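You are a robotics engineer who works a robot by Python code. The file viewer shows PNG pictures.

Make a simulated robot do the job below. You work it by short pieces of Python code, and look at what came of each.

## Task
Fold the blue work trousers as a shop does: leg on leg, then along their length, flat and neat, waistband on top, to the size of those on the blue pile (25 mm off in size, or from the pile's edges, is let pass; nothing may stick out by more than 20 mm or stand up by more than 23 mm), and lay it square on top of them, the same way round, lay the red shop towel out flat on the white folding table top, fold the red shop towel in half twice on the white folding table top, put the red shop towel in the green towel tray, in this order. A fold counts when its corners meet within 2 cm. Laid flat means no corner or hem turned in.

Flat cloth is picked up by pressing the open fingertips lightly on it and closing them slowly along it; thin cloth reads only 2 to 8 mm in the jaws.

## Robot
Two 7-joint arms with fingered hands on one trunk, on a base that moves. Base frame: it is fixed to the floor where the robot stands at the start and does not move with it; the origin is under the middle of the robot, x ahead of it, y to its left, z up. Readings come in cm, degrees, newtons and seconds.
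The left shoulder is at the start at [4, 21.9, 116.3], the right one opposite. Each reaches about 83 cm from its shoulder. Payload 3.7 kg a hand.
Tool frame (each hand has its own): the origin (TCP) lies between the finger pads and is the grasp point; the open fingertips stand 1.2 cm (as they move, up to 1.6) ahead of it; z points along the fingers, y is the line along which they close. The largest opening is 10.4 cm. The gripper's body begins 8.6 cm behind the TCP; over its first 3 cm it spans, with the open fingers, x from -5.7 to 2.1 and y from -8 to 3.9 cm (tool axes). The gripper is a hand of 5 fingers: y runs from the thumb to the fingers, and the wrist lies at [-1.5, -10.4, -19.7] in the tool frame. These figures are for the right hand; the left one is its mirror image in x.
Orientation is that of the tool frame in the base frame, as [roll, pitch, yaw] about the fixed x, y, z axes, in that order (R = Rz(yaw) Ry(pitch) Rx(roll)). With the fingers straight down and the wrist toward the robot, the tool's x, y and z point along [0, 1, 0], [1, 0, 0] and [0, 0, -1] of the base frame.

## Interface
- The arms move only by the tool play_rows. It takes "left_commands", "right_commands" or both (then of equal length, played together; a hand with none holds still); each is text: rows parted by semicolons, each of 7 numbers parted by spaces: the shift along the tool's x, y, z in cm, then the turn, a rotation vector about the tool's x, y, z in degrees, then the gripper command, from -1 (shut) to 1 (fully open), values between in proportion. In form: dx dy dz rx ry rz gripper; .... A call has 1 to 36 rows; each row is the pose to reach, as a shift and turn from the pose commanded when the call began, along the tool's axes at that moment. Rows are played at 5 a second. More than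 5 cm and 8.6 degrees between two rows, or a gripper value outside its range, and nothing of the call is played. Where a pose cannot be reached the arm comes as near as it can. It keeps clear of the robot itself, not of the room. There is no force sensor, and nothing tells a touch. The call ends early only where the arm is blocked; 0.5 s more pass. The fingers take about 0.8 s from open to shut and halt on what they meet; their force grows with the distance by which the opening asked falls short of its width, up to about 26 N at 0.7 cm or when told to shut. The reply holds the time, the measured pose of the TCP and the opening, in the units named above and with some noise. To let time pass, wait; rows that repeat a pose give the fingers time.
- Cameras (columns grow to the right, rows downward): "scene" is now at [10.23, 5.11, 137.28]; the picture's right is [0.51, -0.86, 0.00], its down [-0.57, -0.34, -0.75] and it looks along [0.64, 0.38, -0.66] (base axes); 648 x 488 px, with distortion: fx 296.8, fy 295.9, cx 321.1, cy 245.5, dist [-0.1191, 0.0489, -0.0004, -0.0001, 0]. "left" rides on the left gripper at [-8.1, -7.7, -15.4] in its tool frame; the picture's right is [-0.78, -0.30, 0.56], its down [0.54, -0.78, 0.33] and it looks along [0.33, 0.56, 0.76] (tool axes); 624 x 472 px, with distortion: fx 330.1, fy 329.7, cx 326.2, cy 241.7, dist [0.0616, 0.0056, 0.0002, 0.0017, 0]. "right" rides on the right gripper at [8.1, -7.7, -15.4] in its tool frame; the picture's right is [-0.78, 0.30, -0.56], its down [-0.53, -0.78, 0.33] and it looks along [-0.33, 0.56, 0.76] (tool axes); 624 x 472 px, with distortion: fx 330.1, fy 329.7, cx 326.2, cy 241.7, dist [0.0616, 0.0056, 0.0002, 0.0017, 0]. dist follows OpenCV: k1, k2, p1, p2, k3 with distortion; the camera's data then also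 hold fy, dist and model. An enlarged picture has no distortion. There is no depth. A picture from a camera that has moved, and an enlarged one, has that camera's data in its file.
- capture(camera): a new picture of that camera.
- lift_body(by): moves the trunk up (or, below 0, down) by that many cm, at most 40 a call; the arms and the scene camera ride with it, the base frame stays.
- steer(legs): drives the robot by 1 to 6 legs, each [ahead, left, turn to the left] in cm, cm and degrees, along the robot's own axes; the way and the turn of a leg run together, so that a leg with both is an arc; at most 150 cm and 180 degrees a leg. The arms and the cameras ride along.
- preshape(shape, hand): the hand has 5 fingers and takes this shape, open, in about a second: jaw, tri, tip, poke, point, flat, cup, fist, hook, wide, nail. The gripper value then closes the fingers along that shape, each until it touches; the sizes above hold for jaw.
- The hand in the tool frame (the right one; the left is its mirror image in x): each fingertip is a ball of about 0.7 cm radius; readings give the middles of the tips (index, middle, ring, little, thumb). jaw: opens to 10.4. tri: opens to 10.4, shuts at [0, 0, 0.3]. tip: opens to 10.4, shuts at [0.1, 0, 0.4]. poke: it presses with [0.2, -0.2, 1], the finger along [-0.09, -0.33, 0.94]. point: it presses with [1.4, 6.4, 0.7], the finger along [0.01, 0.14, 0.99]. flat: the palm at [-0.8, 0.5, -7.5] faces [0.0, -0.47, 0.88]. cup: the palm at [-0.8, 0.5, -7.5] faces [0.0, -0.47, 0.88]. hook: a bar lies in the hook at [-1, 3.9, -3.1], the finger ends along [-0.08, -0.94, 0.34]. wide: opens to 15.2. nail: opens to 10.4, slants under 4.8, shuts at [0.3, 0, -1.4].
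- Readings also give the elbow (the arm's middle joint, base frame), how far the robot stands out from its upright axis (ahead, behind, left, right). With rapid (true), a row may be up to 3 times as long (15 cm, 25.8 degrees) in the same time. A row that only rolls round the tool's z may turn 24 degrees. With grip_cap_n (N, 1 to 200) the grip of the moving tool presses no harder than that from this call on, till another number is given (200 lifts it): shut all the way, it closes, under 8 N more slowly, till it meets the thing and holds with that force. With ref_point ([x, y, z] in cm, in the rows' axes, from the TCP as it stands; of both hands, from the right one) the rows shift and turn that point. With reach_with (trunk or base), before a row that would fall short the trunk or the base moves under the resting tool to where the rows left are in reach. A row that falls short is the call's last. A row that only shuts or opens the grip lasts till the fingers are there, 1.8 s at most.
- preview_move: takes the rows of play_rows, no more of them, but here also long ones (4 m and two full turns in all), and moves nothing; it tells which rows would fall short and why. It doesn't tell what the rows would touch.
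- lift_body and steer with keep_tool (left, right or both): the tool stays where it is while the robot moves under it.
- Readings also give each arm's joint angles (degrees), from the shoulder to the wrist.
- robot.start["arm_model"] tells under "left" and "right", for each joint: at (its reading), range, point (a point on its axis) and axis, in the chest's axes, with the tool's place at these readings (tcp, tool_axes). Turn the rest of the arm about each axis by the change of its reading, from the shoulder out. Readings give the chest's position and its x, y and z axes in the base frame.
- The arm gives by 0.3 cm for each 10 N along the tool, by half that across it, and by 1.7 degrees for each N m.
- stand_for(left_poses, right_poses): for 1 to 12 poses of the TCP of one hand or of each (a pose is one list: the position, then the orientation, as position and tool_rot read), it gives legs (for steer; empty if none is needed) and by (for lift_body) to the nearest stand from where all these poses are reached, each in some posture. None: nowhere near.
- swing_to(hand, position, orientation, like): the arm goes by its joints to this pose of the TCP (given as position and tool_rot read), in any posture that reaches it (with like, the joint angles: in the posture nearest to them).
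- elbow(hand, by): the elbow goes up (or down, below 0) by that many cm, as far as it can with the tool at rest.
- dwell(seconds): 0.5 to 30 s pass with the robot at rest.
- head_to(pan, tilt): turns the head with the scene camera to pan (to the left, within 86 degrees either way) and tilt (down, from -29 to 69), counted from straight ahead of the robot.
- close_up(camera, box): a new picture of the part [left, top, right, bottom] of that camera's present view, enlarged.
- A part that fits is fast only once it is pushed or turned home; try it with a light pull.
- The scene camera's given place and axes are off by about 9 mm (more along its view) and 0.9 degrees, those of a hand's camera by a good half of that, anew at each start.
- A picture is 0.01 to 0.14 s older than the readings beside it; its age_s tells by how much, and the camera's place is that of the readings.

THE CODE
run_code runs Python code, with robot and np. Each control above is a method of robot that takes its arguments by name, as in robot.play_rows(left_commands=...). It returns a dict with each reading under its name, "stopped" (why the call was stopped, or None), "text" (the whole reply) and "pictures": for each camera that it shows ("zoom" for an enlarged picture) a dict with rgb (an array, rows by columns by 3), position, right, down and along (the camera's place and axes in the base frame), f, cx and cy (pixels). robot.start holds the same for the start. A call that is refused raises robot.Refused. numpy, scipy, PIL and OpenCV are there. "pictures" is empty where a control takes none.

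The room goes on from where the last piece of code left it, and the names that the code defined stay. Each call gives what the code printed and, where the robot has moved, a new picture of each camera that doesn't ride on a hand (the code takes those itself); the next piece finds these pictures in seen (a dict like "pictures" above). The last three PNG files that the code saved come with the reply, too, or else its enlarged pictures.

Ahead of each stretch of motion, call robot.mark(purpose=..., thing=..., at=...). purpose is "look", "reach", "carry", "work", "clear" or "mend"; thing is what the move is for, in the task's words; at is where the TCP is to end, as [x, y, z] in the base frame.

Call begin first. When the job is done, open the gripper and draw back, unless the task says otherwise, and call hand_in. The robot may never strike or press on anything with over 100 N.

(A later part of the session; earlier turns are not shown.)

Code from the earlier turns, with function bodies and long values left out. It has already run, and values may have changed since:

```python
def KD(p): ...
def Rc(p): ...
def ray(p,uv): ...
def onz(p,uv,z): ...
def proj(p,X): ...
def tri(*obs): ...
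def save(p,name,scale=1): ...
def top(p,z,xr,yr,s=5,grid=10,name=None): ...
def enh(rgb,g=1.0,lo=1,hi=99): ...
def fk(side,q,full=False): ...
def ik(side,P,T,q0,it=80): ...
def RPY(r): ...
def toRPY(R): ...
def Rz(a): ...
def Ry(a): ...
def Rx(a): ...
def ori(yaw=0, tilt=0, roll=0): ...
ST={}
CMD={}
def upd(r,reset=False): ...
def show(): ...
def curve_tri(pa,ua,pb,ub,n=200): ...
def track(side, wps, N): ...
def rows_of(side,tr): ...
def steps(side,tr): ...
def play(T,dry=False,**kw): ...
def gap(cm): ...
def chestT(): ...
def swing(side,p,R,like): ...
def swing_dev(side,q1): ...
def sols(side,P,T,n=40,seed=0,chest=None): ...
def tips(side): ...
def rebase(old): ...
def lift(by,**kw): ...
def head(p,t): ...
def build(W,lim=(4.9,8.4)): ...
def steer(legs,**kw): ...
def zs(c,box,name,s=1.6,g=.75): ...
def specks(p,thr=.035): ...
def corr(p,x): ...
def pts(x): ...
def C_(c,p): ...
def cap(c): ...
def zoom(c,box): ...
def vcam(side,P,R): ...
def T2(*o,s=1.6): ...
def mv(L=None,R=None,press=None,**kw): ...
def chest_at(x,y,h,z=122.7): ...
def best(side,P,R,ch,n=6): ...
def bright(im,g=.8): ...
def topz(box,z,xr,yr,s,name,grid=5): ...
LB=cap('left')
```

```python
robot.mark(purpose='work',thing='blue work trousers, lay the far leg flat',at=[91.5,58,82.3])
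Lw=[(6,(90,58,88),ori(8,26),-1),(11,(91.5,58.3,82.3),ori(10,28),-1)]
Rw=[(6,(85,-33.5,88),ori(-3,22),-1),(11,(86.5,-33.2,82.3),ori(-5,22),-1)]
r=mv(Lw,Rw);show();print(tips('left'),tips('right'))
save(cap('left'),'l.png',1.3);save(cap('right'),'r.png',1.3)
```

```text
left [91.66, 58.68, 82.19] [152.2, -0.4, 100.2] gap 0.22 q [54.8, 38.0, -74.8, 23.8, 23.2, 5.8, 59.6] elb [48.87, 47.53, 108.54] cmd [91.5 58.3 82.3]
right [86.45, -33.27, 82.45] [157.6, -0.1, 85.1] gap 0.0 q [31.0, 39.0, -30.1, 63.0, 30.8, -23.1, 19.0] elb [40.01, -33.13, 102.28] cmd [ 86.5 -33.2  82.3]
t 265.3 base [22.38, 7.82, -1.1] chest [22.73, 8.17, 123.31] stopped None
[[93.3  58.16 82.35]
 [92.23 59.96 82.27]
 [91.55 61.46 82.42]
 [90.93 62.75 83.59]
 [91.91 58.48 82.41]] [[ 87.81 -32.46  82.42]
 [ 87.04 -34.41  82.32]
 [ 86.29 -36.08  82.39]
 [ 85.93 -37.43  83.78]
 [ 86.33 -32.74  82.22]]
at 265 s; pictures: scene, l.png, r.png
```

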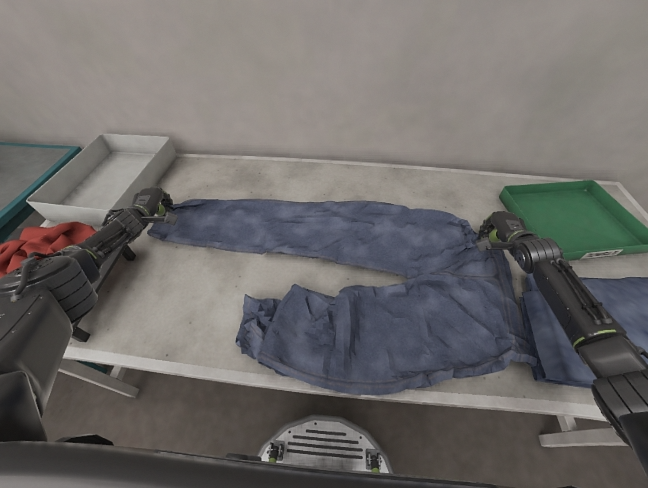

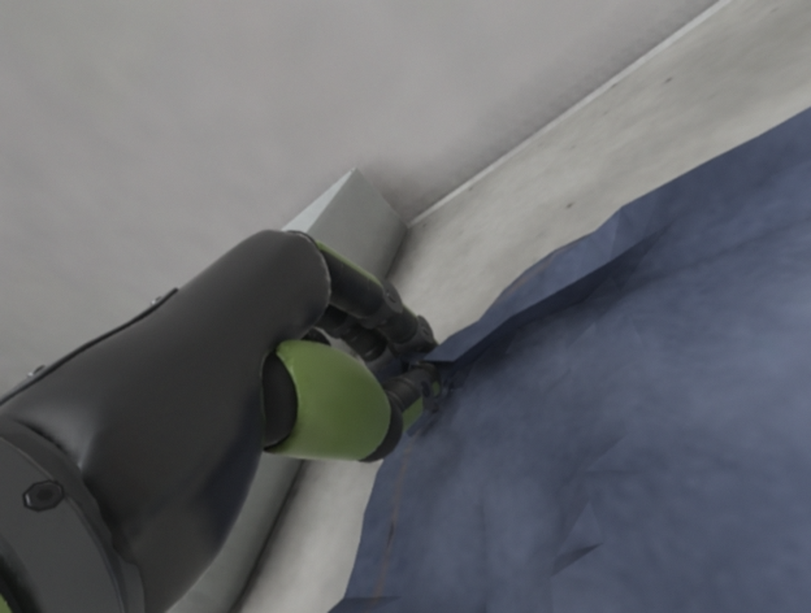

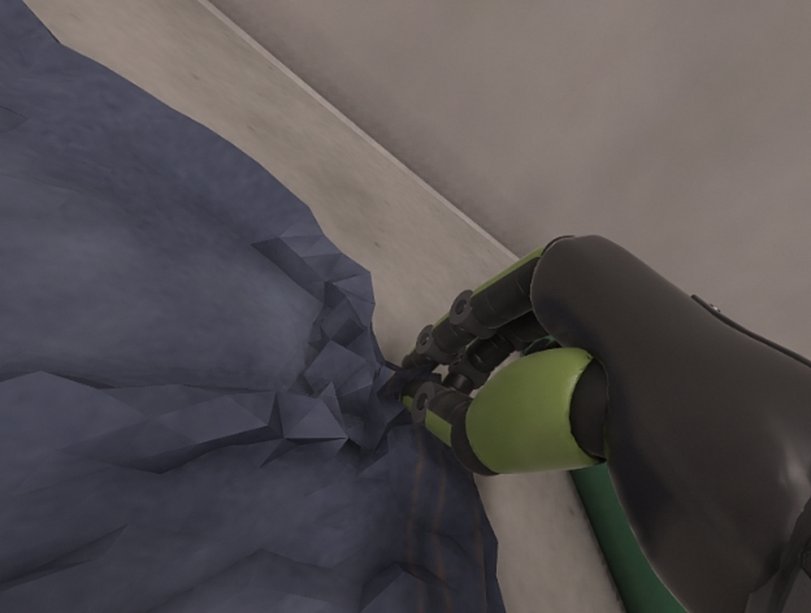

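```python
r=mv(R=[(5,(87.2,-37.5,82.3),ori(0,18),-1)]);save(cap('right'),'r.png',1.3)
robot.mark(purpose='clear',thing='blue work trousers',at=[68,-36,100])
pl,pr=CMD['left'][0].copy(),CMD['right'][0].copy()
Lw=[(4,pl+[-.3,0,.6],None,gap(4.5)),(8,pl+[-3,-1,9],ori(5,20),gap(6)),(18,(68,50,102),ori(-30,5),gap(6))]
Rw=[(4,pr+[0,0,.6],None,gap(4.5)),(8,pr+[-2,0,9],ori(0,12),gap(6)),(18,(66,-42,102),ori(25,3),gap(6))]
r=mv(Lw,Rw);show()
Zs=topz([120,170,560,410],80.8,(40,105),(-45,70),9,'t.png')
LB=cap('left');RB=cap('right');save(LB,'l.png',1.5)
```

```text
left [67.96, 49.94, 101.94] [174.6, -0.1, 59.9] gap 5.91 q [132.9, 90.9, -136.5, 102.1, -75.1, 46.6, 155.4] elb [28.63, 61.57, 122.35] cmd [ 68.  50. 102.]
right [65.74, -42.17, 102.19] [177.3, -0.2, 115.2] gap 5.86 q [38.0, 91.5, -42.0, 90.0, 113.2, -51.7, -35.4] elb [26.79, -45.55, 123.25] cmd [ 66. -42. 102.]
t 273.4 base [22.38, 7.82, -1.1] chest [22.45, 8.13, 122.84] stopped None
at 273 s; pictures: scene, r.png, t.png, l.png
```

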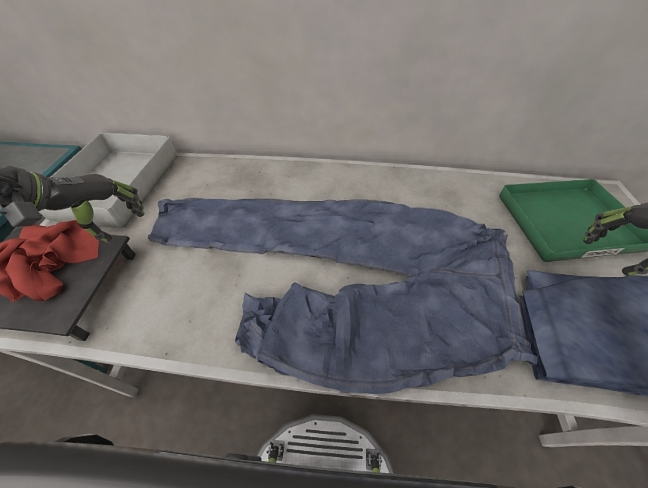

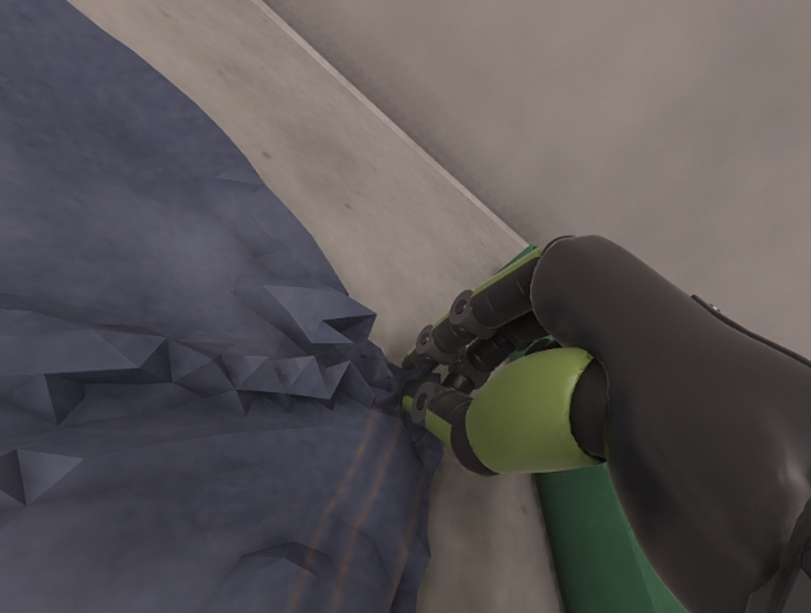

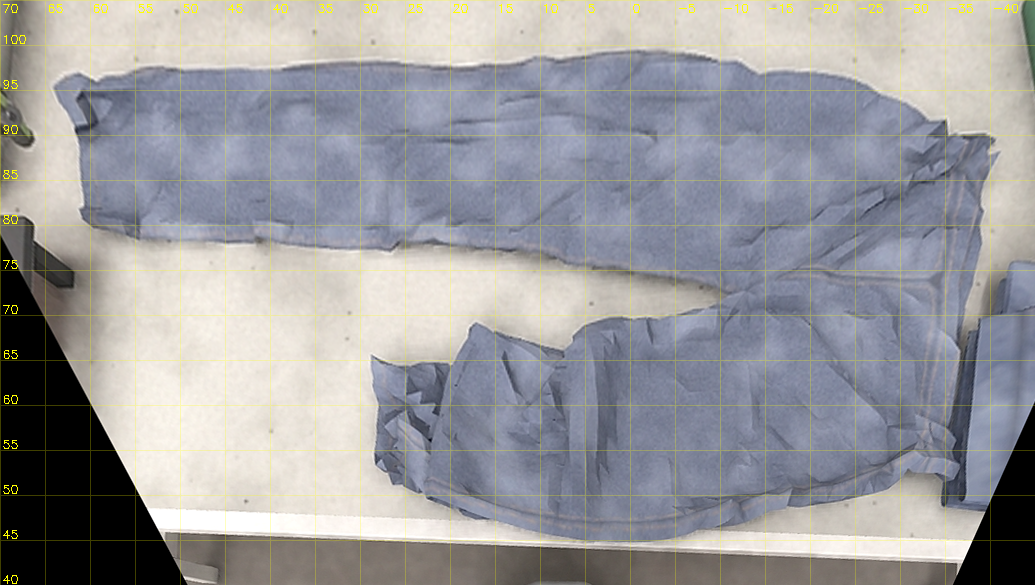

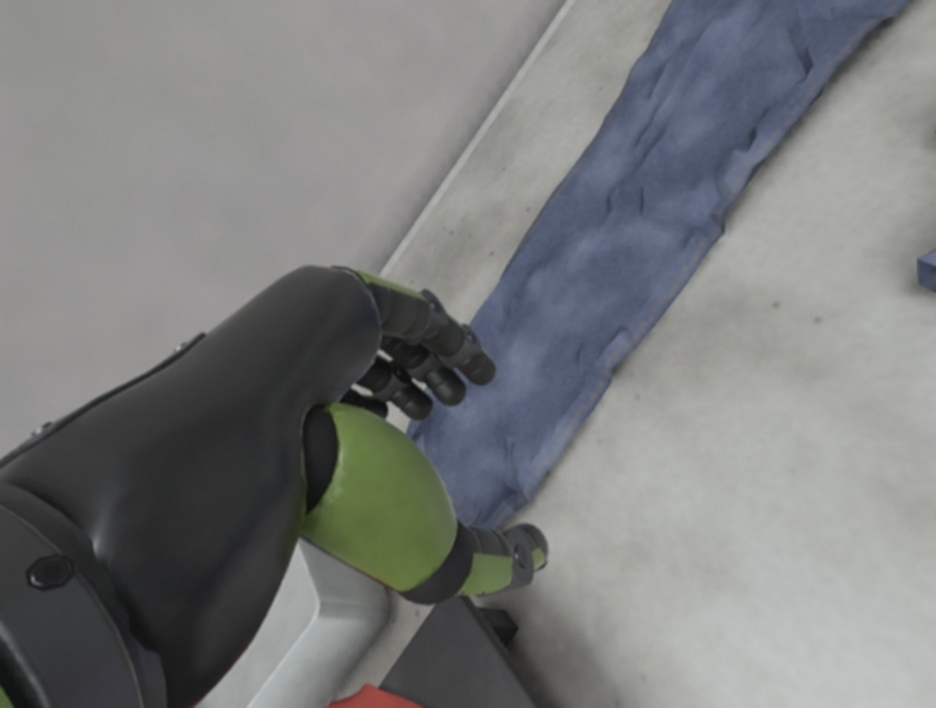

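```python
def goodswing(side,P,R,q2max=72,n=24,elbz=None):
    c=[]
    for m,q,el in sols(side,P,R,n):
        if q[1]<q2max and q[5]<0:
            d,sk=swing_dev(side,q)
            if d<19 and sk<4.5: c.append((min(m,35)-.5*d-.15*abs(q[1]-45),q,d,sk,el,m))
    c.sort(key=lambda a:-a[0])
    if not c: raise RuntimeError('no swing')
    print('swing',c[0][1:]);return swing(side,P,R,c[0][1])
for P_,R_ in[((62,38,97),ori(-30,5)),((64,40,98),ori(-40,8))]:
    print(proj(vcam('left',P_,R_),[(58,26,82)]))
    for o in sols('left',P_,R_,10): print(o,swing_dev('left',o[1]))
```

```text
[545.24 252.21]
(9.7, array([   9.,   20.,   26.,  127.,   49., -105.,  -25.]), array([33., 41., 94.])) (np.float64(43.2), np.float64(0.0))
(16.1, array([  5.,  27.,  22., 127.,  53., -99., -19.]), array([31., 45., 95.])) (np.float64(39.8), np.float64(0.0))
(17.0, array([ -4.,  48.,  14., 127.,  63., -78.,  -7.]), array([ 28.,  54., 102.])) (np.float64(30.8), np.float64(0.0))
(17.0, array([ -9.,  63.,  10., 127.,  68., -63.,   1.]), array([ 27.,  58., 109.])) (np.float64(25.0), np.float64(0.0))
(17.0, array([ 74.,  91., -90., 127.,  71., -36.,  14.]), array([ 29.,  61., 123.])) (np.float64(14.7), np.float64(0.0))
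(17.0, array([ 65.,  91., -81., 127.,  71., -36.,  14.]), array([ 29.,  61., 123.])) (np.float64(14.6), np.float64(0.0))
(17.0, array([ 55.,  91., -71., 127.,  71., -35.,  14.]), array([ 29.,  61., 123.])) (np.float64(14.6), np.float64(0.0))
(17.0, array([  4.,  92., -21., 127.,  71., -34.,  15.]), array([ 29.,  61., 124.])) (np.float64(14.1), np.float64(0.0))
(17.0, array([  6.,  92., -23., 127.,  71., -34.,  15.]), array([ 29.,  61., 124.])) (np.float64(14.1), np.float64(0.0))
(17.0, array([ -9.,  95., -10., 127.,  71., -30.,  17.]), array([ 30.,  61., 125.])) (np.float64(13.0), np.float64(0.0))
[564.93 234.62]
(11.3, array([  12.,   25.,   27.,  117.,   60., -104.,  -34.]), array([35., 44., 96.])) (np.float64(41.9), np.float64(0.0))
(11.2, array([  12.,   25.,   27.,  117.,   60., -104.,  -34.]), array([35., 44., 96.])) (np.float64(41.9), np.float64(0.0))
(26.8, array([ -1.,  53.,  14., 117.,  77., -74., -22.]), array([ 29.,  55., 104.])) (np.float64(29.2), np.float64(0.0))
(26.8, array([ -6.,  64.,  10., 117.,  83., -62., -20.]), array([ 28.,  58., 109.])) (np.float64(24.5), np.float64(0.0))
(26.8, array([ 75.,  90., -89., 117.,  98., -34., -21.]), array([ 29.,  61., 123.])) (np.float64(14.7), np.float64(0.0))
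(26.8, array([  4.,  91., -18., 117.,  99., -33., -21.]), array([ 29.,  61., 123.])) (np.float64(14.6), np.float64(0.0))
(26.8, array([  7.,  91., -21., 117.,  99., -33., -21.]), array([ 29.,  61., 123.])) (np.float64(14.6), np.float64(0.0))
(26.8, array([ 70.,  90., -84., 117.,  98., -34., -21.]), array([ 29.,  61., 123.])) (np.float64(14.7), np.float64(0.0))
(26.8, array([ 56.,  90., -70., 117.,  99., -34., -21.]), array([ 29.,  61., 123.])) (np.float64(14.7), np.float64(0.0))
(26.8, array([ -0.,  92., -14., 117., 100., -32., -21.]), array([ 29.,  61., 123.])) (np.float64(14.4), np.float64(0.0))
at 273 s; pictures: none, as the robot has not moved
```

```python
robot.mark(purpose='reach',thing='blue work trousers, near leg hem',at=[58,27,83])
r=swing('left',(62,37,97),ori(-30,5),[25,84,-35,127,70,-42,10]);show()
r=upd(robot.elbow(hand='left',by=-12));show()
LB=cap('left');save(LB,'l.png',1.2)
Zl=zs('left',[440,160,624,330],'z1.png')
Zs2=zs('scene',[225,280,295,365],'z2.png')
```

```text
left [62.0, 36.92, 96.95] [174.9, -0.1, 60.2] gap 5.91 q [122.1, 89.6, -137.7, 129.2, 67.2, -37.1, 18.9] elb [29.36, 61.71, 122.08] cmd [62. 37. 97.]
right [65.73, -42.21, 102.17] [177.3, -0.2, 115.2] gap 5.86 q [38.2, 91.5, -41.8, 90.0, 113.1, -52.1, -35.2] elb [27.07, -45.27, 123.17] cmd [ 66. -42. 102.]
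t 277.6 base [22.38, 7.82, -1.1] chest [22.5, 8.09, 122.56] stopped None
left [61.92, 37.03, 97.05] [174.9, -0.1, 60.2] gap 5.91 q [122.6, 89.9, -137.2, 129.2, 68.0, -37.7, 18.4] elb [29.1, 61.53, 121.82] cmd [62. 37. 97.]
right [65.71, -42.2, 102.19] [177.3, -0.2, 115.2] gap 5.86 q [38.4, 91.5, -41.5, 90.0, 113.0, -52.5, -35.0] elb [26.9, -45.24, 122.93] cmd [ 66. -42. 102.]
t 280.8 base [22.38, 7.82, -1.1] chest [22.42, 8.22, 122.36] stopped None
at 281 s; pictures: scene, l.png, z1.png, z2.png
```

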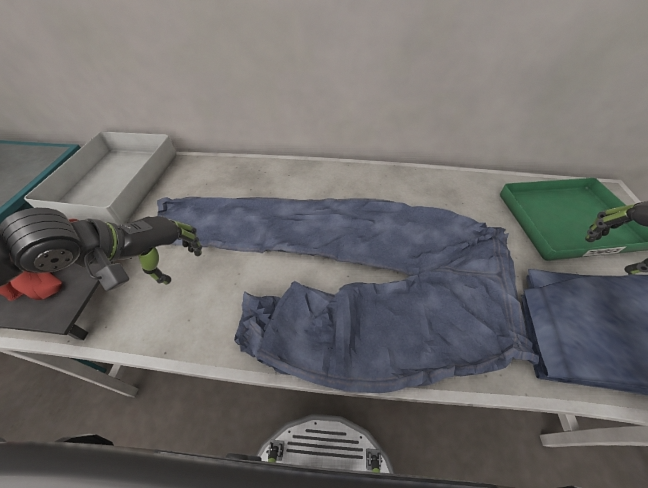

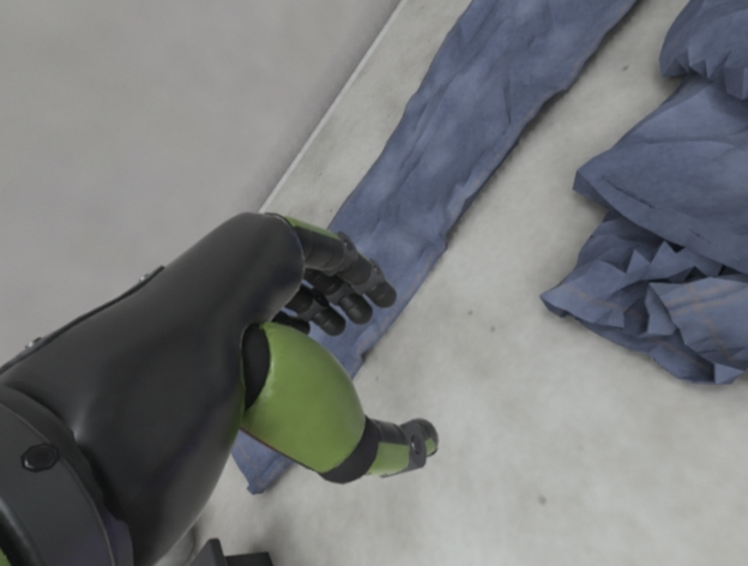

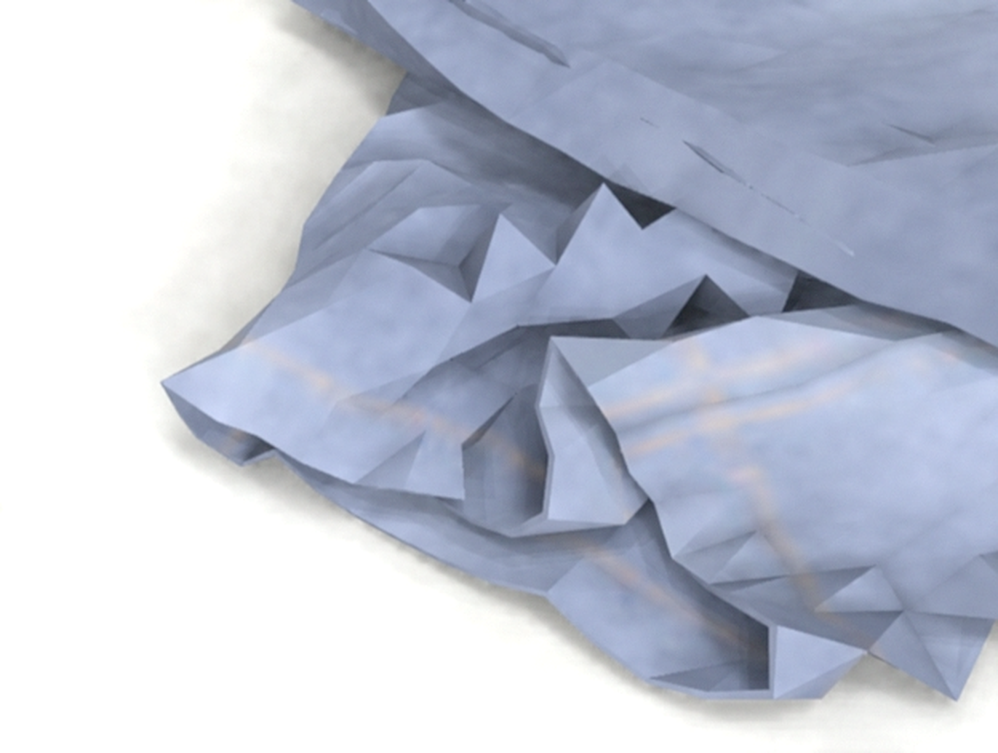

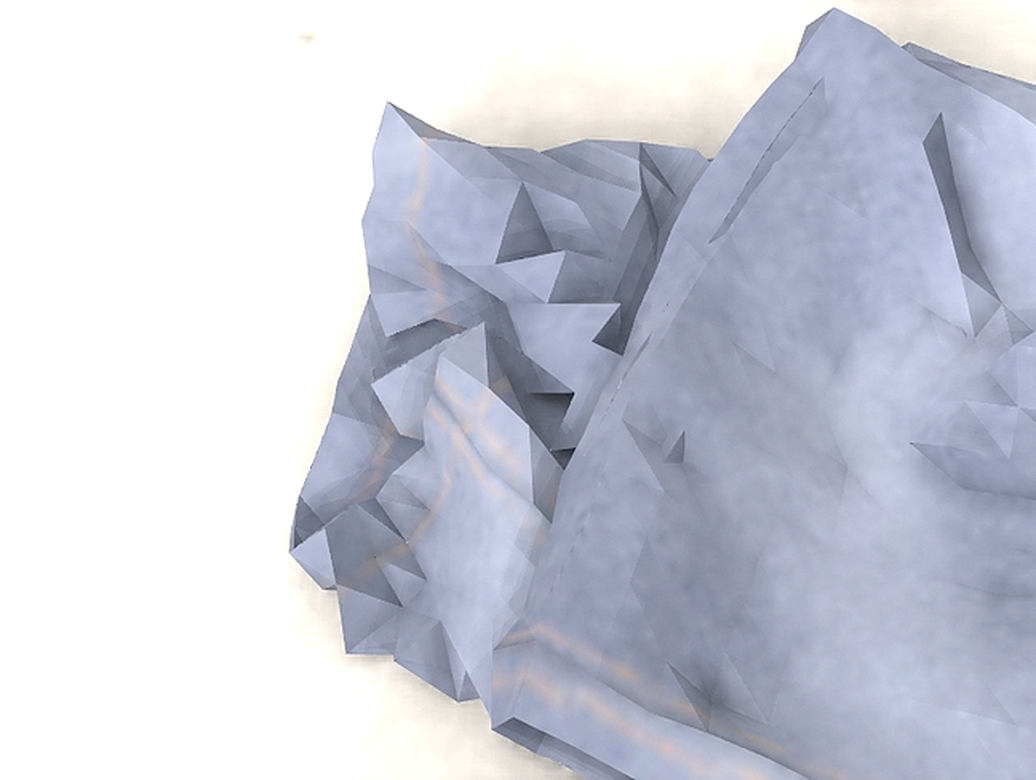

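```python
print('seam/hemline cross',T2((Zl,712,402),(Zs2,465,420)),'seam end',T2((Zl,615,430),(Zs2,432,400)),'peak',T2((Zl,552,338),(Zs2,484,323)),'inner corner',T2((Zl,162,383),(Zs2,388,101)),'seam up',T2((Zl,860,365),(Zs2,530,500)))
Zs3=zs('scene',[465,315,555,390],'z1.png');RB=cap('right');save(RB,'r.png',1.3)
for P_,R_ in[((57,27,92),ori(-25,0))]:
    for o in sols('left',P_,R_,14): print(o,swing_dev('left',o[1]))
for P_,R_ in[((57,-35,93),ori(20,0))]:
    for o in sols('right',P_,R_,14): print(o,swing_dev('right',o[1]))
```

```text
seam/hemline cross (array([56.1, 24.3, 82.5]), [0.1, 0.1]) seam end (array([57. , 25.3, 82.1]), [0.13, 0.13]) peak (array([58.6, 24.3, 82.7]), [0.0, 0.0]) inner corner (array([64.5, 28.1, 82.7]), [0.03, 0.03]) seam up (array([54.7, 22.6, 81.7]), [0.0, 0.0])
(3.1, array([  -3.,   12.,    3.,  141.,   26., -101.,   -9.]), array([27., 36., 91.])) (np.float64(16.4), np.float64(0.0))
(3.1, array([ -3.,  27.,  -4., 141.,  32., -93.,   5.]), array([28., 44., 94.])) (np.float64(11.2), np.float64(0.0))
(3.1, array([ -1.,  37.,  -9., 141.,  35., -87.,  14.]), array([28., 49., 97.])) (np.float64(8.0), np.float64(0.0))
(3.1, array([  1.,  46., -15., 141.,  36., -82.,  22.]), array([ 29.,  52., 100.])) (np.float64(5.7), np.float64(0.0))
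(3.1, array([  5.,  53., -22., 141.,  37., -77.,  29.]), array([ 31.,  55., 103.])) (np.float64(3.5), np.float64(0.0))
(3.1, array([  7.,  56., -25., 141.,  37., -75.,  32.]), array([ 31.,  56., 105.])) (np.float64(2.9), np.float64(0.0))
(3.1, array([ 16.,  63., -36., 141.,  37., -69.,  39.]), array([ 33.,  57., 108.])) (np.float64(1.1), np.float64(0.0))
(3.1, array([ 18.,  64., -39., 141.,  37., -68.,  40.]), array([ 33.,  58., 109.])) (np.float64(0.9), np.float64(0.0))
(3.1, array([ 18.,  65., -39., 141.,  37., -68.,  41.]), array([ 33.,  58., 109.])) (np.float64(0.9), np.float64(0.0))
(3.1, array([ 46.,  72., -71., 141.,  35., -60.,  53.]), array([ 36.,  59., 115.])) (np.float64(1.3), np.float64(0.0))
(3.1, array([ 48.,  72., -74., 141.,  35., -60.,  53.]), array([ 36.,  59., 115.])) (np.float64(1.4), np.float64(0.0))
(3.1, array([ 47.,  72., -72., 141.,  35., -60.,  53.]), array([ 36.,  59., 115.])) (np.float64(1.3), np.float64(0.0))
(3.1, array([ 68.,  73., -95., 141.,  34., -56.,  59.]), array([ 37.,  59., 118.])) (np.float64(1.5), np.float64(0.0))
(3.1, array([ 67.,  73., -93., 141.,  34., -56.,  59.]), array([ 37.,  59., 118.])) (np.float64(1.4), np.float64(0.0))
(10.7, array([   2.,   25.,   41.,  117.,   52., -104.,  -34.]), array([ 28., -29.,  94.])) (np.float64(12.5), np.float64(0.0))
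(8.8, array([   3.,   23.,   42.,  117.,   50., -106.,  -36.]), array([ 29., -28.,  94.])) (np.float64(12.7), np.float64(0.0))
(26.7, array([-12.,  40.,  35., 117.,  64., -87., -23.]), array([ 22., -35.,  99.])) (np.float64(10.4), np.float64(0.0))
(26.7, array([-17.,  46.,  34., 117.,  67., -80., -20.]), array([ 21., -37., 101.])) (np.float64(9.6), np.float64(0.0))
(26.7, array([-20.,  49.,  33., 117.,  69., -77., -19.]), array([ 20., -38., 103.])) (np.float64(9.0), np.float64(0.0))
(26.7, array([  78.,  102., -100.,  117.,   87.,  -33.,   -8.]), array([ 21., -45., 123.])) (np.float64(1.5), np.float64(0.0))
(26.7, array([ 71., 102., -94., 117.,  88., -32.,  -8.]), array([ 21., -45., 124.])) (np.float64(1.4), np.float64(0.0))
(26.7, array([ 63., 102., -87., 117.,  89., -30.,  -7.]), array([ 21., -45., 124.])) (np.float64(1.3), np.float64(0.0))
(26.7, array([ 51., 102., -77., 117.,  90., -27.,  -7.]), array([ 22., -45., 126.])) (np.float64(1.4), np.float64(0.0))
(26.7, array([ 44., 103., -71., 117.,  91., -26.,  -7.]), array([ 22., -45., 126.])) (np.float64(1.4), np.float64(0.0))
(26.7, array([  7., 110., -44., 117., 102., -13., -12.]), array([ 26., -44., 132.])) (np.float64(1.8), np.float64(0.0))
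(26.7, array([-12., 119., -35., 117.,  24.,   4.,  73.]), array([ 30., -42., 136.])) (np.float64(7.7), np.float64(0.0))
(24.7, array([-16., 122., -34., 117.,  59.,   6.,  40.]), array([ 32., -42., 137.])) (np.float64(6.6), np.float64(0.0))
(21.0, array([-21., 126., -33., 117.,  74.,  11.,  27.]), array([ 33., -41., 138.])) (np.float64(6.4), np.float64(0.0))
at 281 s; pictures: z1.png, r.png
```

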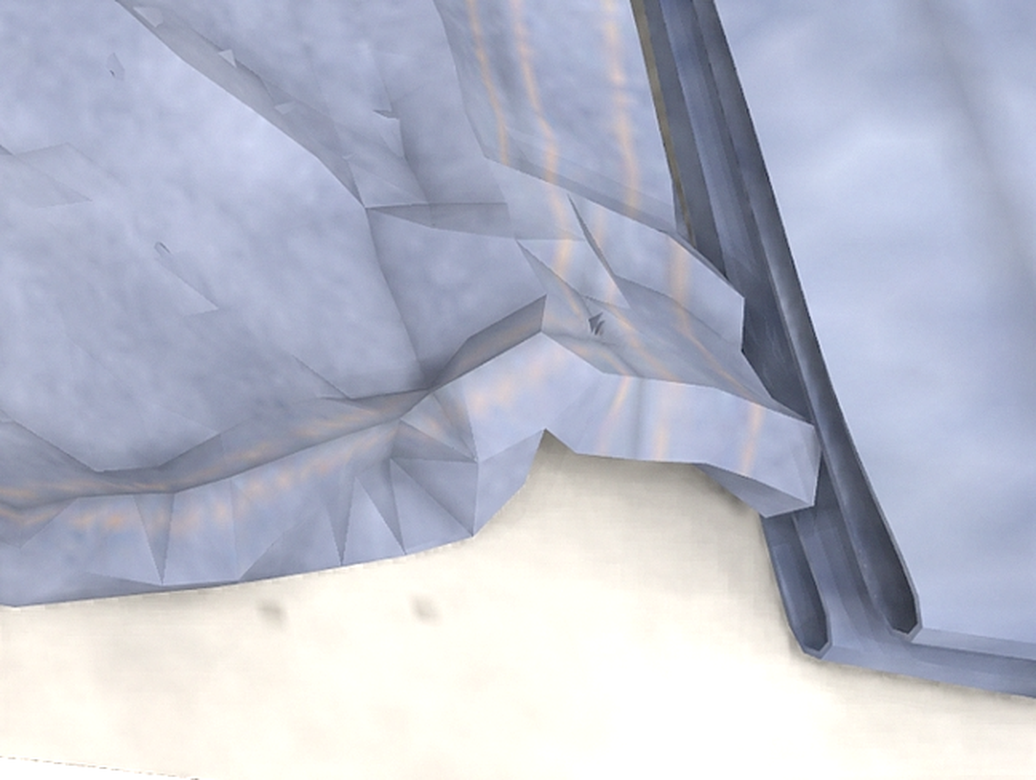

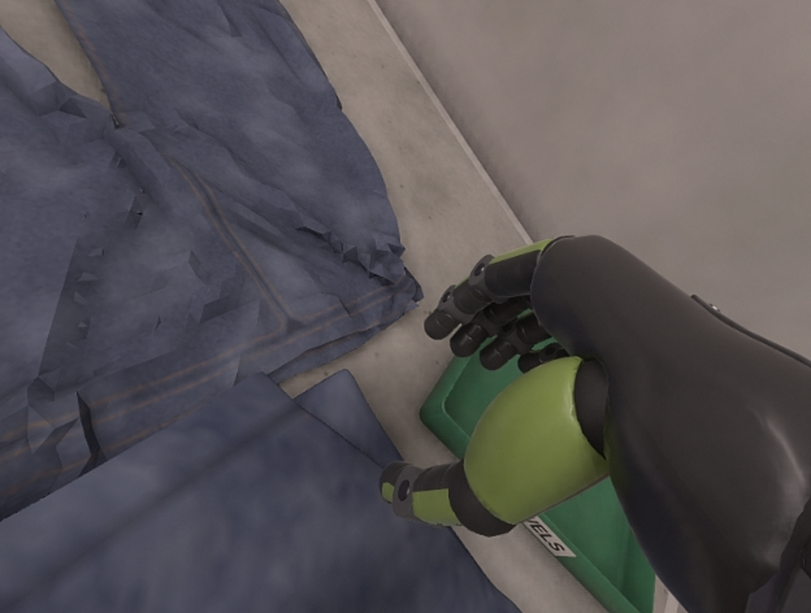

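```python
r=swing('left',(57.5,26,90),ori(-18,0),[18,55,-39,138,37,-72,40]);show()
r=mv([(6,(56.6,24.8,81.6),ori(-18,0),gap(5))],press=['left']);show();print(tips('left'))
LB=cap('left');save(LB,'l.png',1.5)
```

```text
left [57.37, 26.02, 90.04] [179.9, -0.1, 72.0] gap 5.91 q [14.6, 56.3, -39.3, 140.3, 27.0, -75.8, 45.5] elb [33.55, 55.72, 104.63] cmd [57.5 26.  90. ]
right [65.81, -42.32, 102.06] [177.3, -0.2, 115.2] gap 5.86 q [32.9, 91.8, -36.3, 90.0, 113.4, -52.2, -35.2] elb [26.83, -45.4, 123.22] cmd [ 66. -42. 102.]
t 284.8 base [22.38, 7.82, -1.1] chest [22.53, 8.04, 122.34] stopped None
left [56.62, 24.65, 81.51] [179.9, -0.3, 71.9] gap 4.82 q [6.0, 51.0, -45.0, 130.4, 12.6, -65.1, 45.5] elb [31.0, 53.53, 101.72] cmd [56.6 24.8 81.6]
right [65.8, -42.33, 102.05] [177.3, -0.2, 115.2] gap 5.86 q [32.9, 91.8, -36.3, 90.0, 113.4, -52.2, -35.2] elb [26.83, -45.4, 123.22] cmd [ 65.81 -42.32 102.06]
t 286.5 base [22.38, 7.82, -1.1] chest [22.52, 8.03, 122.34] stopped None
[[59.44 23.13 81.09]
 [60.04 24.63 81.05]
 [60.35 26.29 81.45]
 [61.05 27.62 82.81]
 [53.67 25.63 81.15]]
at 287 s; pictures: scene, l.png
```

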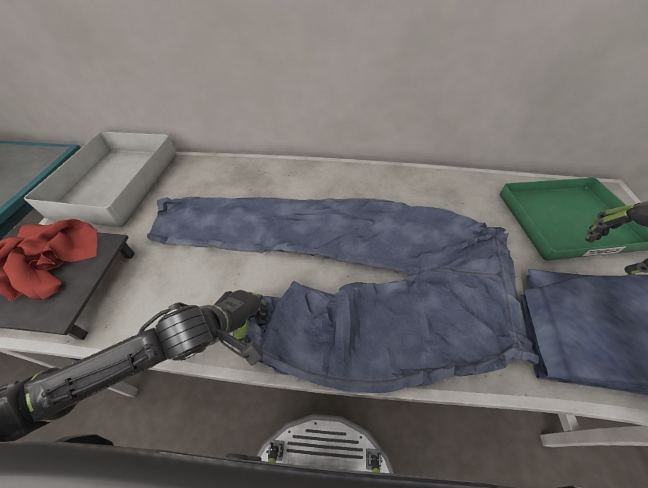

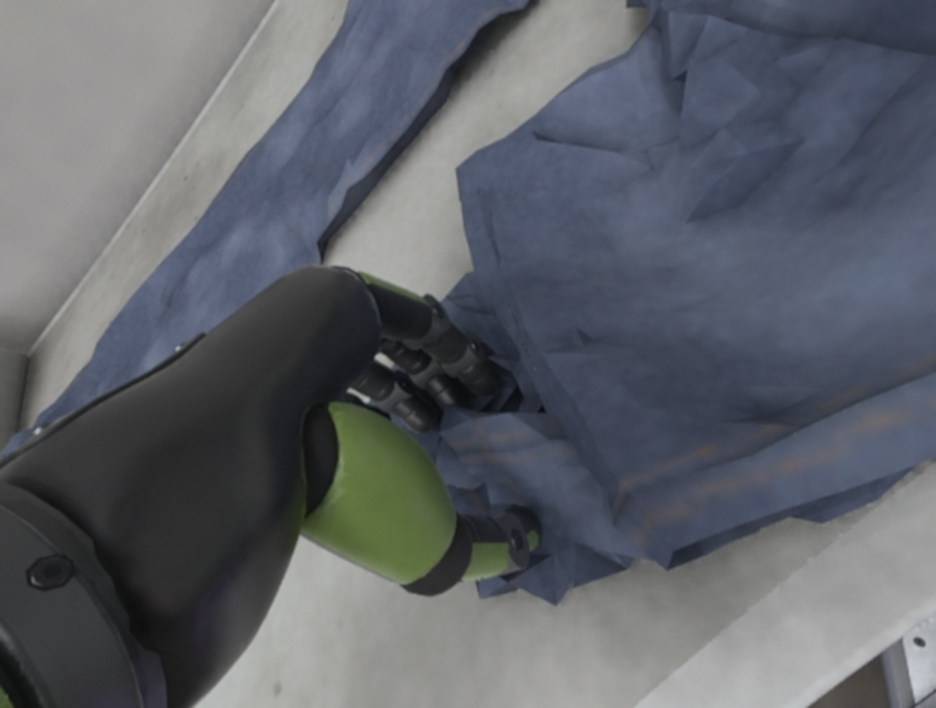

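```python
r=mv([(7,(56.6,24.8,82.0),None,-1),(9,None,None,-1)],press=True);print(ST['left_finger_gap'],ST['left_fingertips'])
robot.mark(purpose='work',thing='blue work trousers, straighten the near leg',at=[56,52,102])
r=mv([(5,(57,30,88),ori(-15,-3),-1),(16,(57,52,101),ori(-8,-3),-1)]);show();print(ST['left_fingertips'])
LB=cap('left');save(LB,'l.png',1.3)
Zs3=zs('scene',[465,315,555,390],'z1.png')
```

```text
0.44 [[-0.41, 1.23, 0.38], [1.17, 1.05, 0.35], [2.89, 0.6, 0.08], [4.2, 0.77, -1.19], [-0.12, -0.04, -0.12]]
left [57.16, 52.06, 100.82] [-176.6, -0.1, 81.9] gap 0.06 q [-13.8, 145.2, -41.7, 122.8, 70.7, 14.7, 52.0] elb [34.45, 49.34, 146.53] cmd [ 57.  52. 101.]
right [65.82, -42.21, 102.05] [177.3, -0.2, 115.2] gap 5.86 q [32.8, 91.8, -36.4, 90.1, 113.4, -52.1, -35.2] elb [26.83, -45.4, 123.22] cmd [ 65.8  -42.34 102.04]
t 293.4 base [22.38, 7.82, -1.1] chest [22.41, 8.11, 122.38] stopped None
[[-0.91, 1.33, 0.51], [1.05, 0.47, 0.29], [2.69, 0.19, 0.1], [4.19, 0.47, -1.16], [-0.28, 0.35, -0.08]]
at 294 s; pictures: scene, l.png, z1.png
```

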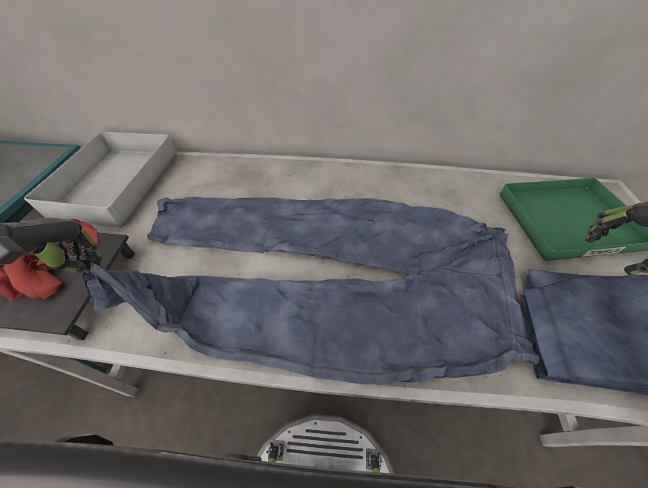

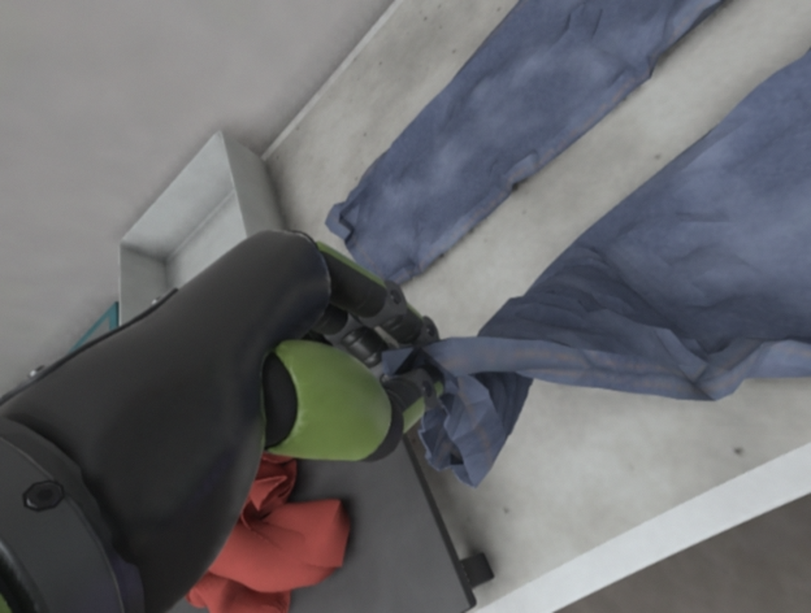

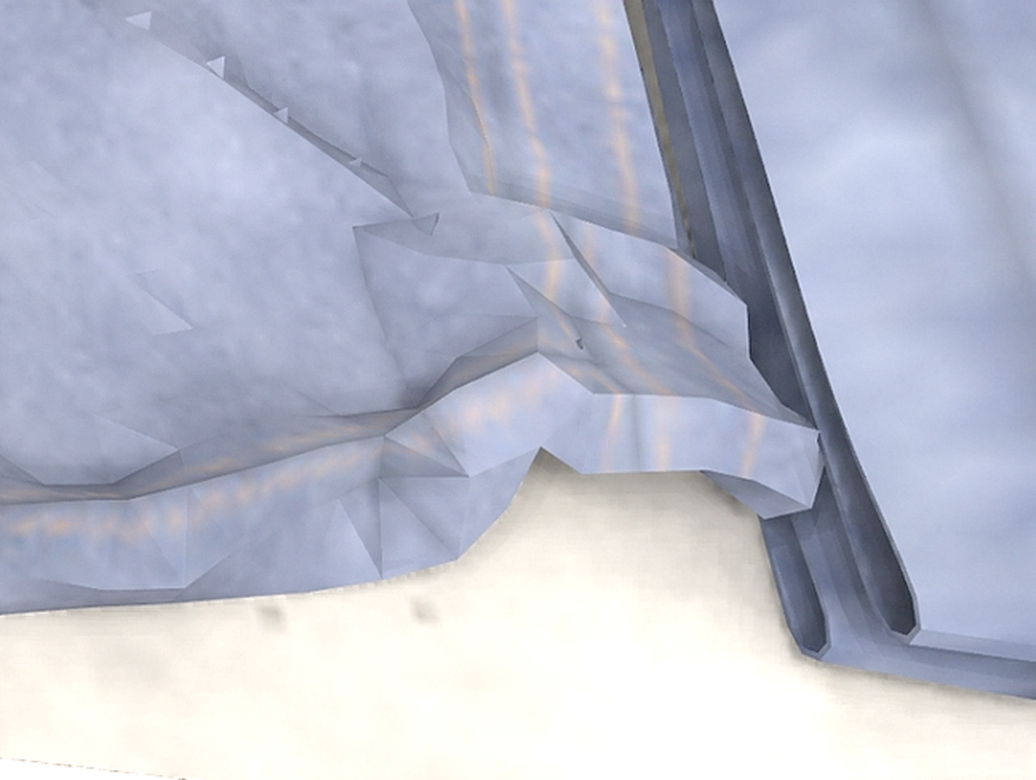

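```python
r=upd(robot.elbow(hand='left',by=-38));show();print(r['text'][:200])
for P_,R_ in[((55.5,-32,90),ori(0,0,-15)),((54,-31.5,81.3),ori(0,0,-15))]:
    for o in sols('right',P_,R_,8): print(o,swing_dev('right',o[1]))
```

```text
left [57.13, 52.06, 100.8] [-176.6, 0.0, 81.9] gap 0.06 q [3.4, 130.5, -41.0, 122.9, -55.3, 9.5, 169.4] elb [27.47, 54.85, 142.24] cmd [ 57.  52. 101.]
right [65.84, -42.19, 102.08] [177.3, -0.2, 115.2] gap 5.86 q [32.8, 91.8, -36.4, 90.0, 113.4, -52.1, -35.2] elb [26.83, -45.4, 123.22] cmd [ 65.8  -42.34 102.04]
t 298.3 base [22.38, 7.82, -1.1] chest [22.4, 8.14, 122.36] stopped None
time_s: 298.3
left_position: [57.13, 52.06, 100.8]
left_tool_rot: [-176.6, 0.0, 81.9]
left_finger_gap: 0.06
left_shape: jaw
left_fingertips: [[-0.91, 1.33, 0.51], [1.05, 0.47, 0.29], [2.69, 0.19, 0.1]
(9.0, array([-10.,  14.,  28., 135.,  18., -91., -19.]), array([ 22., -23.,  92.])) (np.float64(13.7), np.float64(0.0))
(9.0, array([-17.,  27.,  23., 135.,  23., -85.,  -4.]), array([ 19., -29.,  95.])) (np.float64(10.7), np.float64(0.0))
(9.0, array([-22.,  38.,  19., 135.,  25., -80.,   7.]), array([ 18., -34.,  99.])) (np.float64(8.3), np.float64(0.4))
(9.0, array([-30.,  57.,  15., 135.,  27., -71.,  27.]), array([ 19., -41., 107.])) (np.float64(4.5), np.float64(1.3))
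(9.0, array([  70.,   94., -104.,  135.,   22.,  -56.,   62.]), array([ 25., -46., 122.])) (np.float64(5.0), np.float64(0.2))
(9.0, array([ 48.,  94., -82., 135.,  22., -55.,  64.]), array([ 26., -46., 123.])) (np.float64(4.9), np.float64(0.3))
(9.0, array([ -3.,  97., -34., 135.,  20., -53.,  70.]), array([ 27., -46., 125.])) (np.float64(5.4), np.float64(0.1))
(9.0, array([-19., 102., -21., 135.,  17., -51.,  78.]), array([ 29., -45., 127.])) (np.float64(6.3), np.float64(0.0))
(17.5, array([-20.,   9.,  25., 126.,  15., -71., -21.]), array([ 17., -20.,  92.])) (np.float64(15.0), np.float64(0.0))
(17.5, array([-22.,  12.,  23., 126.,  15., -70., -17.]), array([ 16., -21.,  93.])) (np.float64(14.3), np.float64(0.0))
(17.5, array([-28.,  30.,  14., 126.,  15., -64.,   4.]), array([ 14., -30.,  97.])) (np.float64(9.7), np.float64(0.0))
(17.5, array([-33.,  56.,   1., 126.,  12., -57.,  36.]), array([ 18., -40., 106.])) (np.float64(3.7), np.float64(0.3))
(17.5, array([-13.,  81., -33., 126.,   4., -53.,  69.]), array([ 26., -45., 116.])) (np.float64(5.8), np.float64(0.0))
(17.5, array([ -8.,  82., -39., 126.,   4., -53.,  71.]), array([ 26., -45., 117.])) (np.float64(6.0), np.float64(0.0))
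(17.5, array([  58.,   85., -109.,  126.,    1.,  -53.,   81.]), array([ 29., -46., 119.])) (np.float64(6.8), np.float64(0.0))
(17.5, array([ 38.,  85., -88., 126.,   2., -53.,  78.]), array([ 28., -46., 119.])) (np.float64(6.8), np.float64(0.0))
at 298 s; pictures: scene
```

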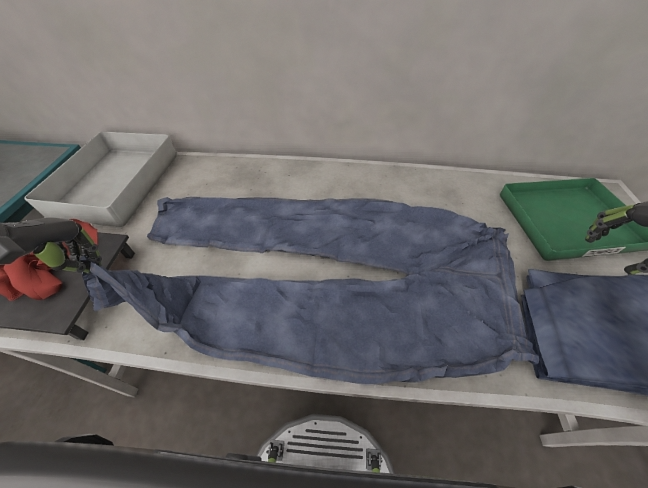

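```python
def swing_path(side,q1):
    c,C=chestT();q0=np.array(ST[side+'_joint angles'],float)
    return np.array([C@fk(side,q0+(q1-q0)*t)[0]+c for t in np.linspace(0,1,7)]).round(0)
for P_,R_ in[((58,50,100),ori(-10,-3))]:
    for o in sols('left',P_,R_,16): print(o,swing_dev('left',o[1]),swing_path('left',o[1])[1:-1].tolist())
```

```text
(4.3, array([   5.,   35.,   38.,  123.,   53., -111.,  -12.]), array([31., 49., 98.])) (np.float64(26.5), np.float64(0.0)) [[69.0, 44.0, 107.0], [76.0, 45.0, 116.0], [76.0, 52.0, 119.0], [72.0, 57.0, 113.0], [66.0, 55.0, 106.0]]
(9.2, array([   1.,   40.,   37.,  123.,   57., -106.,   -8.]), array([29., 51., 99.])) (np.float64(25.3), np.float64(0.0)) [[69.0, 44.0, 107.0], [75.0, 45.0, 114.0], [76.0, 51.0, 117.0], [72.0, 55.0, 112.0], [66.0, 55.0, 105.0]]
(18.6, array([ -7.,  48.,  36., 123.,  63., -96.,  -3.]), array([ 26.,  54., 102.])) (np.float64(22.7), np.float64(0.0)) [[68.0, 44.0, 106.0], [74.0, 44.0, 112.0], [76.0, 49.0, 114.0], [73.0, 53.0, 110.0], [66.0, 53.0, 104.0]]
(20.5, array([-10.,  50.,  37., 123.,  64., -94.,  -1.]), array([ 25.,  55., 103.])) (np.float64(22.7), np.float64(0.0)) [[68.0, 44.0, 105.0], [74.0, 44.0, 111.0], [76.0, 49.0, 113.0], [73.0, 53.0, 110.0], [66.0, 53.0, 104.0]]
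(20.5, array([-12.,  52.,  37., 123.,  65., -92.,  -0.]), array([ 25.,  55., 104.])) (np.float64(22.2), np.float64(0.0)) [[67.0, 44.0, 105.0], [74.0, 44.0, 111.0], [76.0, 48.0, 113.0], [73.0, 53.0, 109.0], [66.0, 53.0, 104.0]]
(20.5, array([-13.,  52.,  37., 123.,  66., -91.,   0.]), array([ 25.,  56., 104.])) (np.float64(22.1), np.float64(0.0)) [[67.0, 44.0, 105.0], [74.0, 44.0, 111.0], [75.0, 48.0, 112.0], [72.0, 52.0, 109.0], [66.0, 53.0, 103.0]]
(20.5, array([-19.,  57.,  38., 123.,  69., -85.,   3.]), array([ 23.,  57., 107.])) (np.float64(20.8), np.float64(0.0)) [[67.0, 44.0, 104.0], [73.0, 43.0, 109.0], [75.0, 47.0, 111.0], [72.0, 51.0, 108.0], [66.0, 52.0, 103.0]]
(20.5, array([ 82., 105., -88., 123.,  82., -50.,  12.]), array([ 21.,  61., 124.])) (np.float64(12.0), np.float64(0.0)) [[61.0, 53.0, 105.0], [63.0, 56.0, 108.0], [63.0, 60.0, 108.0], [62.0, 60.0, 105.0], [60.0, 57.0, 102.0]]
(20.5, array([ 80., 105., -87., 123.,  82., -50.,  12.]), array([ 21.,  61., 124.])) (np.float64(11.8), np.float64(0.0)) [[61.0, 53.0, 105.0], [63.0, 56.0, 107.0], [63.0, 59.0, 107.0], [62.0, 60.0, 105.0], [60.0, 57.0, 101.0]]
(20.5, array([ 71., 105., -80., 123.,  83., -47.,  13.]), array([ 21.,  61., 125.])) (np.float64(11.0), np.float64(0.0)) [[61.0, 52.0, 104.0], [63.0, 55.0, 107.0], [64.0, 58.0, 107.0], [62.0, 59.0, 104.0], [60.0, 56.0, 101.0]]
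(20.5, array([ 59., 106., -70., 123.,  84., -44.,  14.]), array([ 21.,  61., 127.])) (np.float64(10.5), np.float64(0.0)) [[61.0, 52.0, 104.0], [63.0, 54.0, 106.0], [64.0, 57.0, 107.0], [63.0, 58.0, 105.0], [61.0, 56.0, 102.0]]
(20.5, array([ 55., 107., -67., 123.,  84., -42.,  14.]), array([ 22.,  61., 127.])) (np.float64(10.3), np.float64(0.0)) [[61.0, 52.0, 104.0], [63.0, 54.0, 106.0], [64.0, 57.0, 107.0], [63.0, 58.0, 105.0], [61.0, 56.0, 102.0]]
(20.5, array([ 57., 106., -68., 123.,  84., -43.,  14.]), array([ 22.,  61., 127.])) (np.float64(10.4), np.float64(0.0)) [[61.0, 52.0, 104.0], [63.0, 54.0, 106.0], [64.0, 57.0, 107.0], [63.0, 58.0, 105.0], [61.0, 55.0, 102.0]]
(20.5, array([ 19., 116., -43., 123.,  91., -25.,  15.]), array([ 24.,  59., 135.])) (np.float64(6.6), np.float64(0.0)) [[60.0, 50.0, 103.0], [62.0, 51.0, 104.0], [63.0, 52.0, 104.0], [63.0, 53.0, 103.0], [61.0, 53.0, 102.0]]
(20.5, array([  3., 126., -37., 123., 101., -12.,  11.]), array([ 28.,  56., 140.])) (np.float64(3.8), np.float64(0.0)) [[59.0, 50.0, 102.0], [60.0, 50.0, 103.0], [61.0, 51.0, 103.0], [61.0, 52.0, 102.0], [60.0, 52.0, 101.0]]
(6.8, array([-13., 140., -37., 123.,  71.,   8.,  49.]), array([ 34.,  51., 145.])) (np.float64(1.5), np.float64(0.0)) [[57.0, 51.0, 101.0], [56.0, 50.0, 101.0], [57.0, 50.0, 101.0], [57.0, 50.0, 100.0], [58.0, 50.0, 100.0]]
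at 298 s; pictures: none, as the robot has not moved
```

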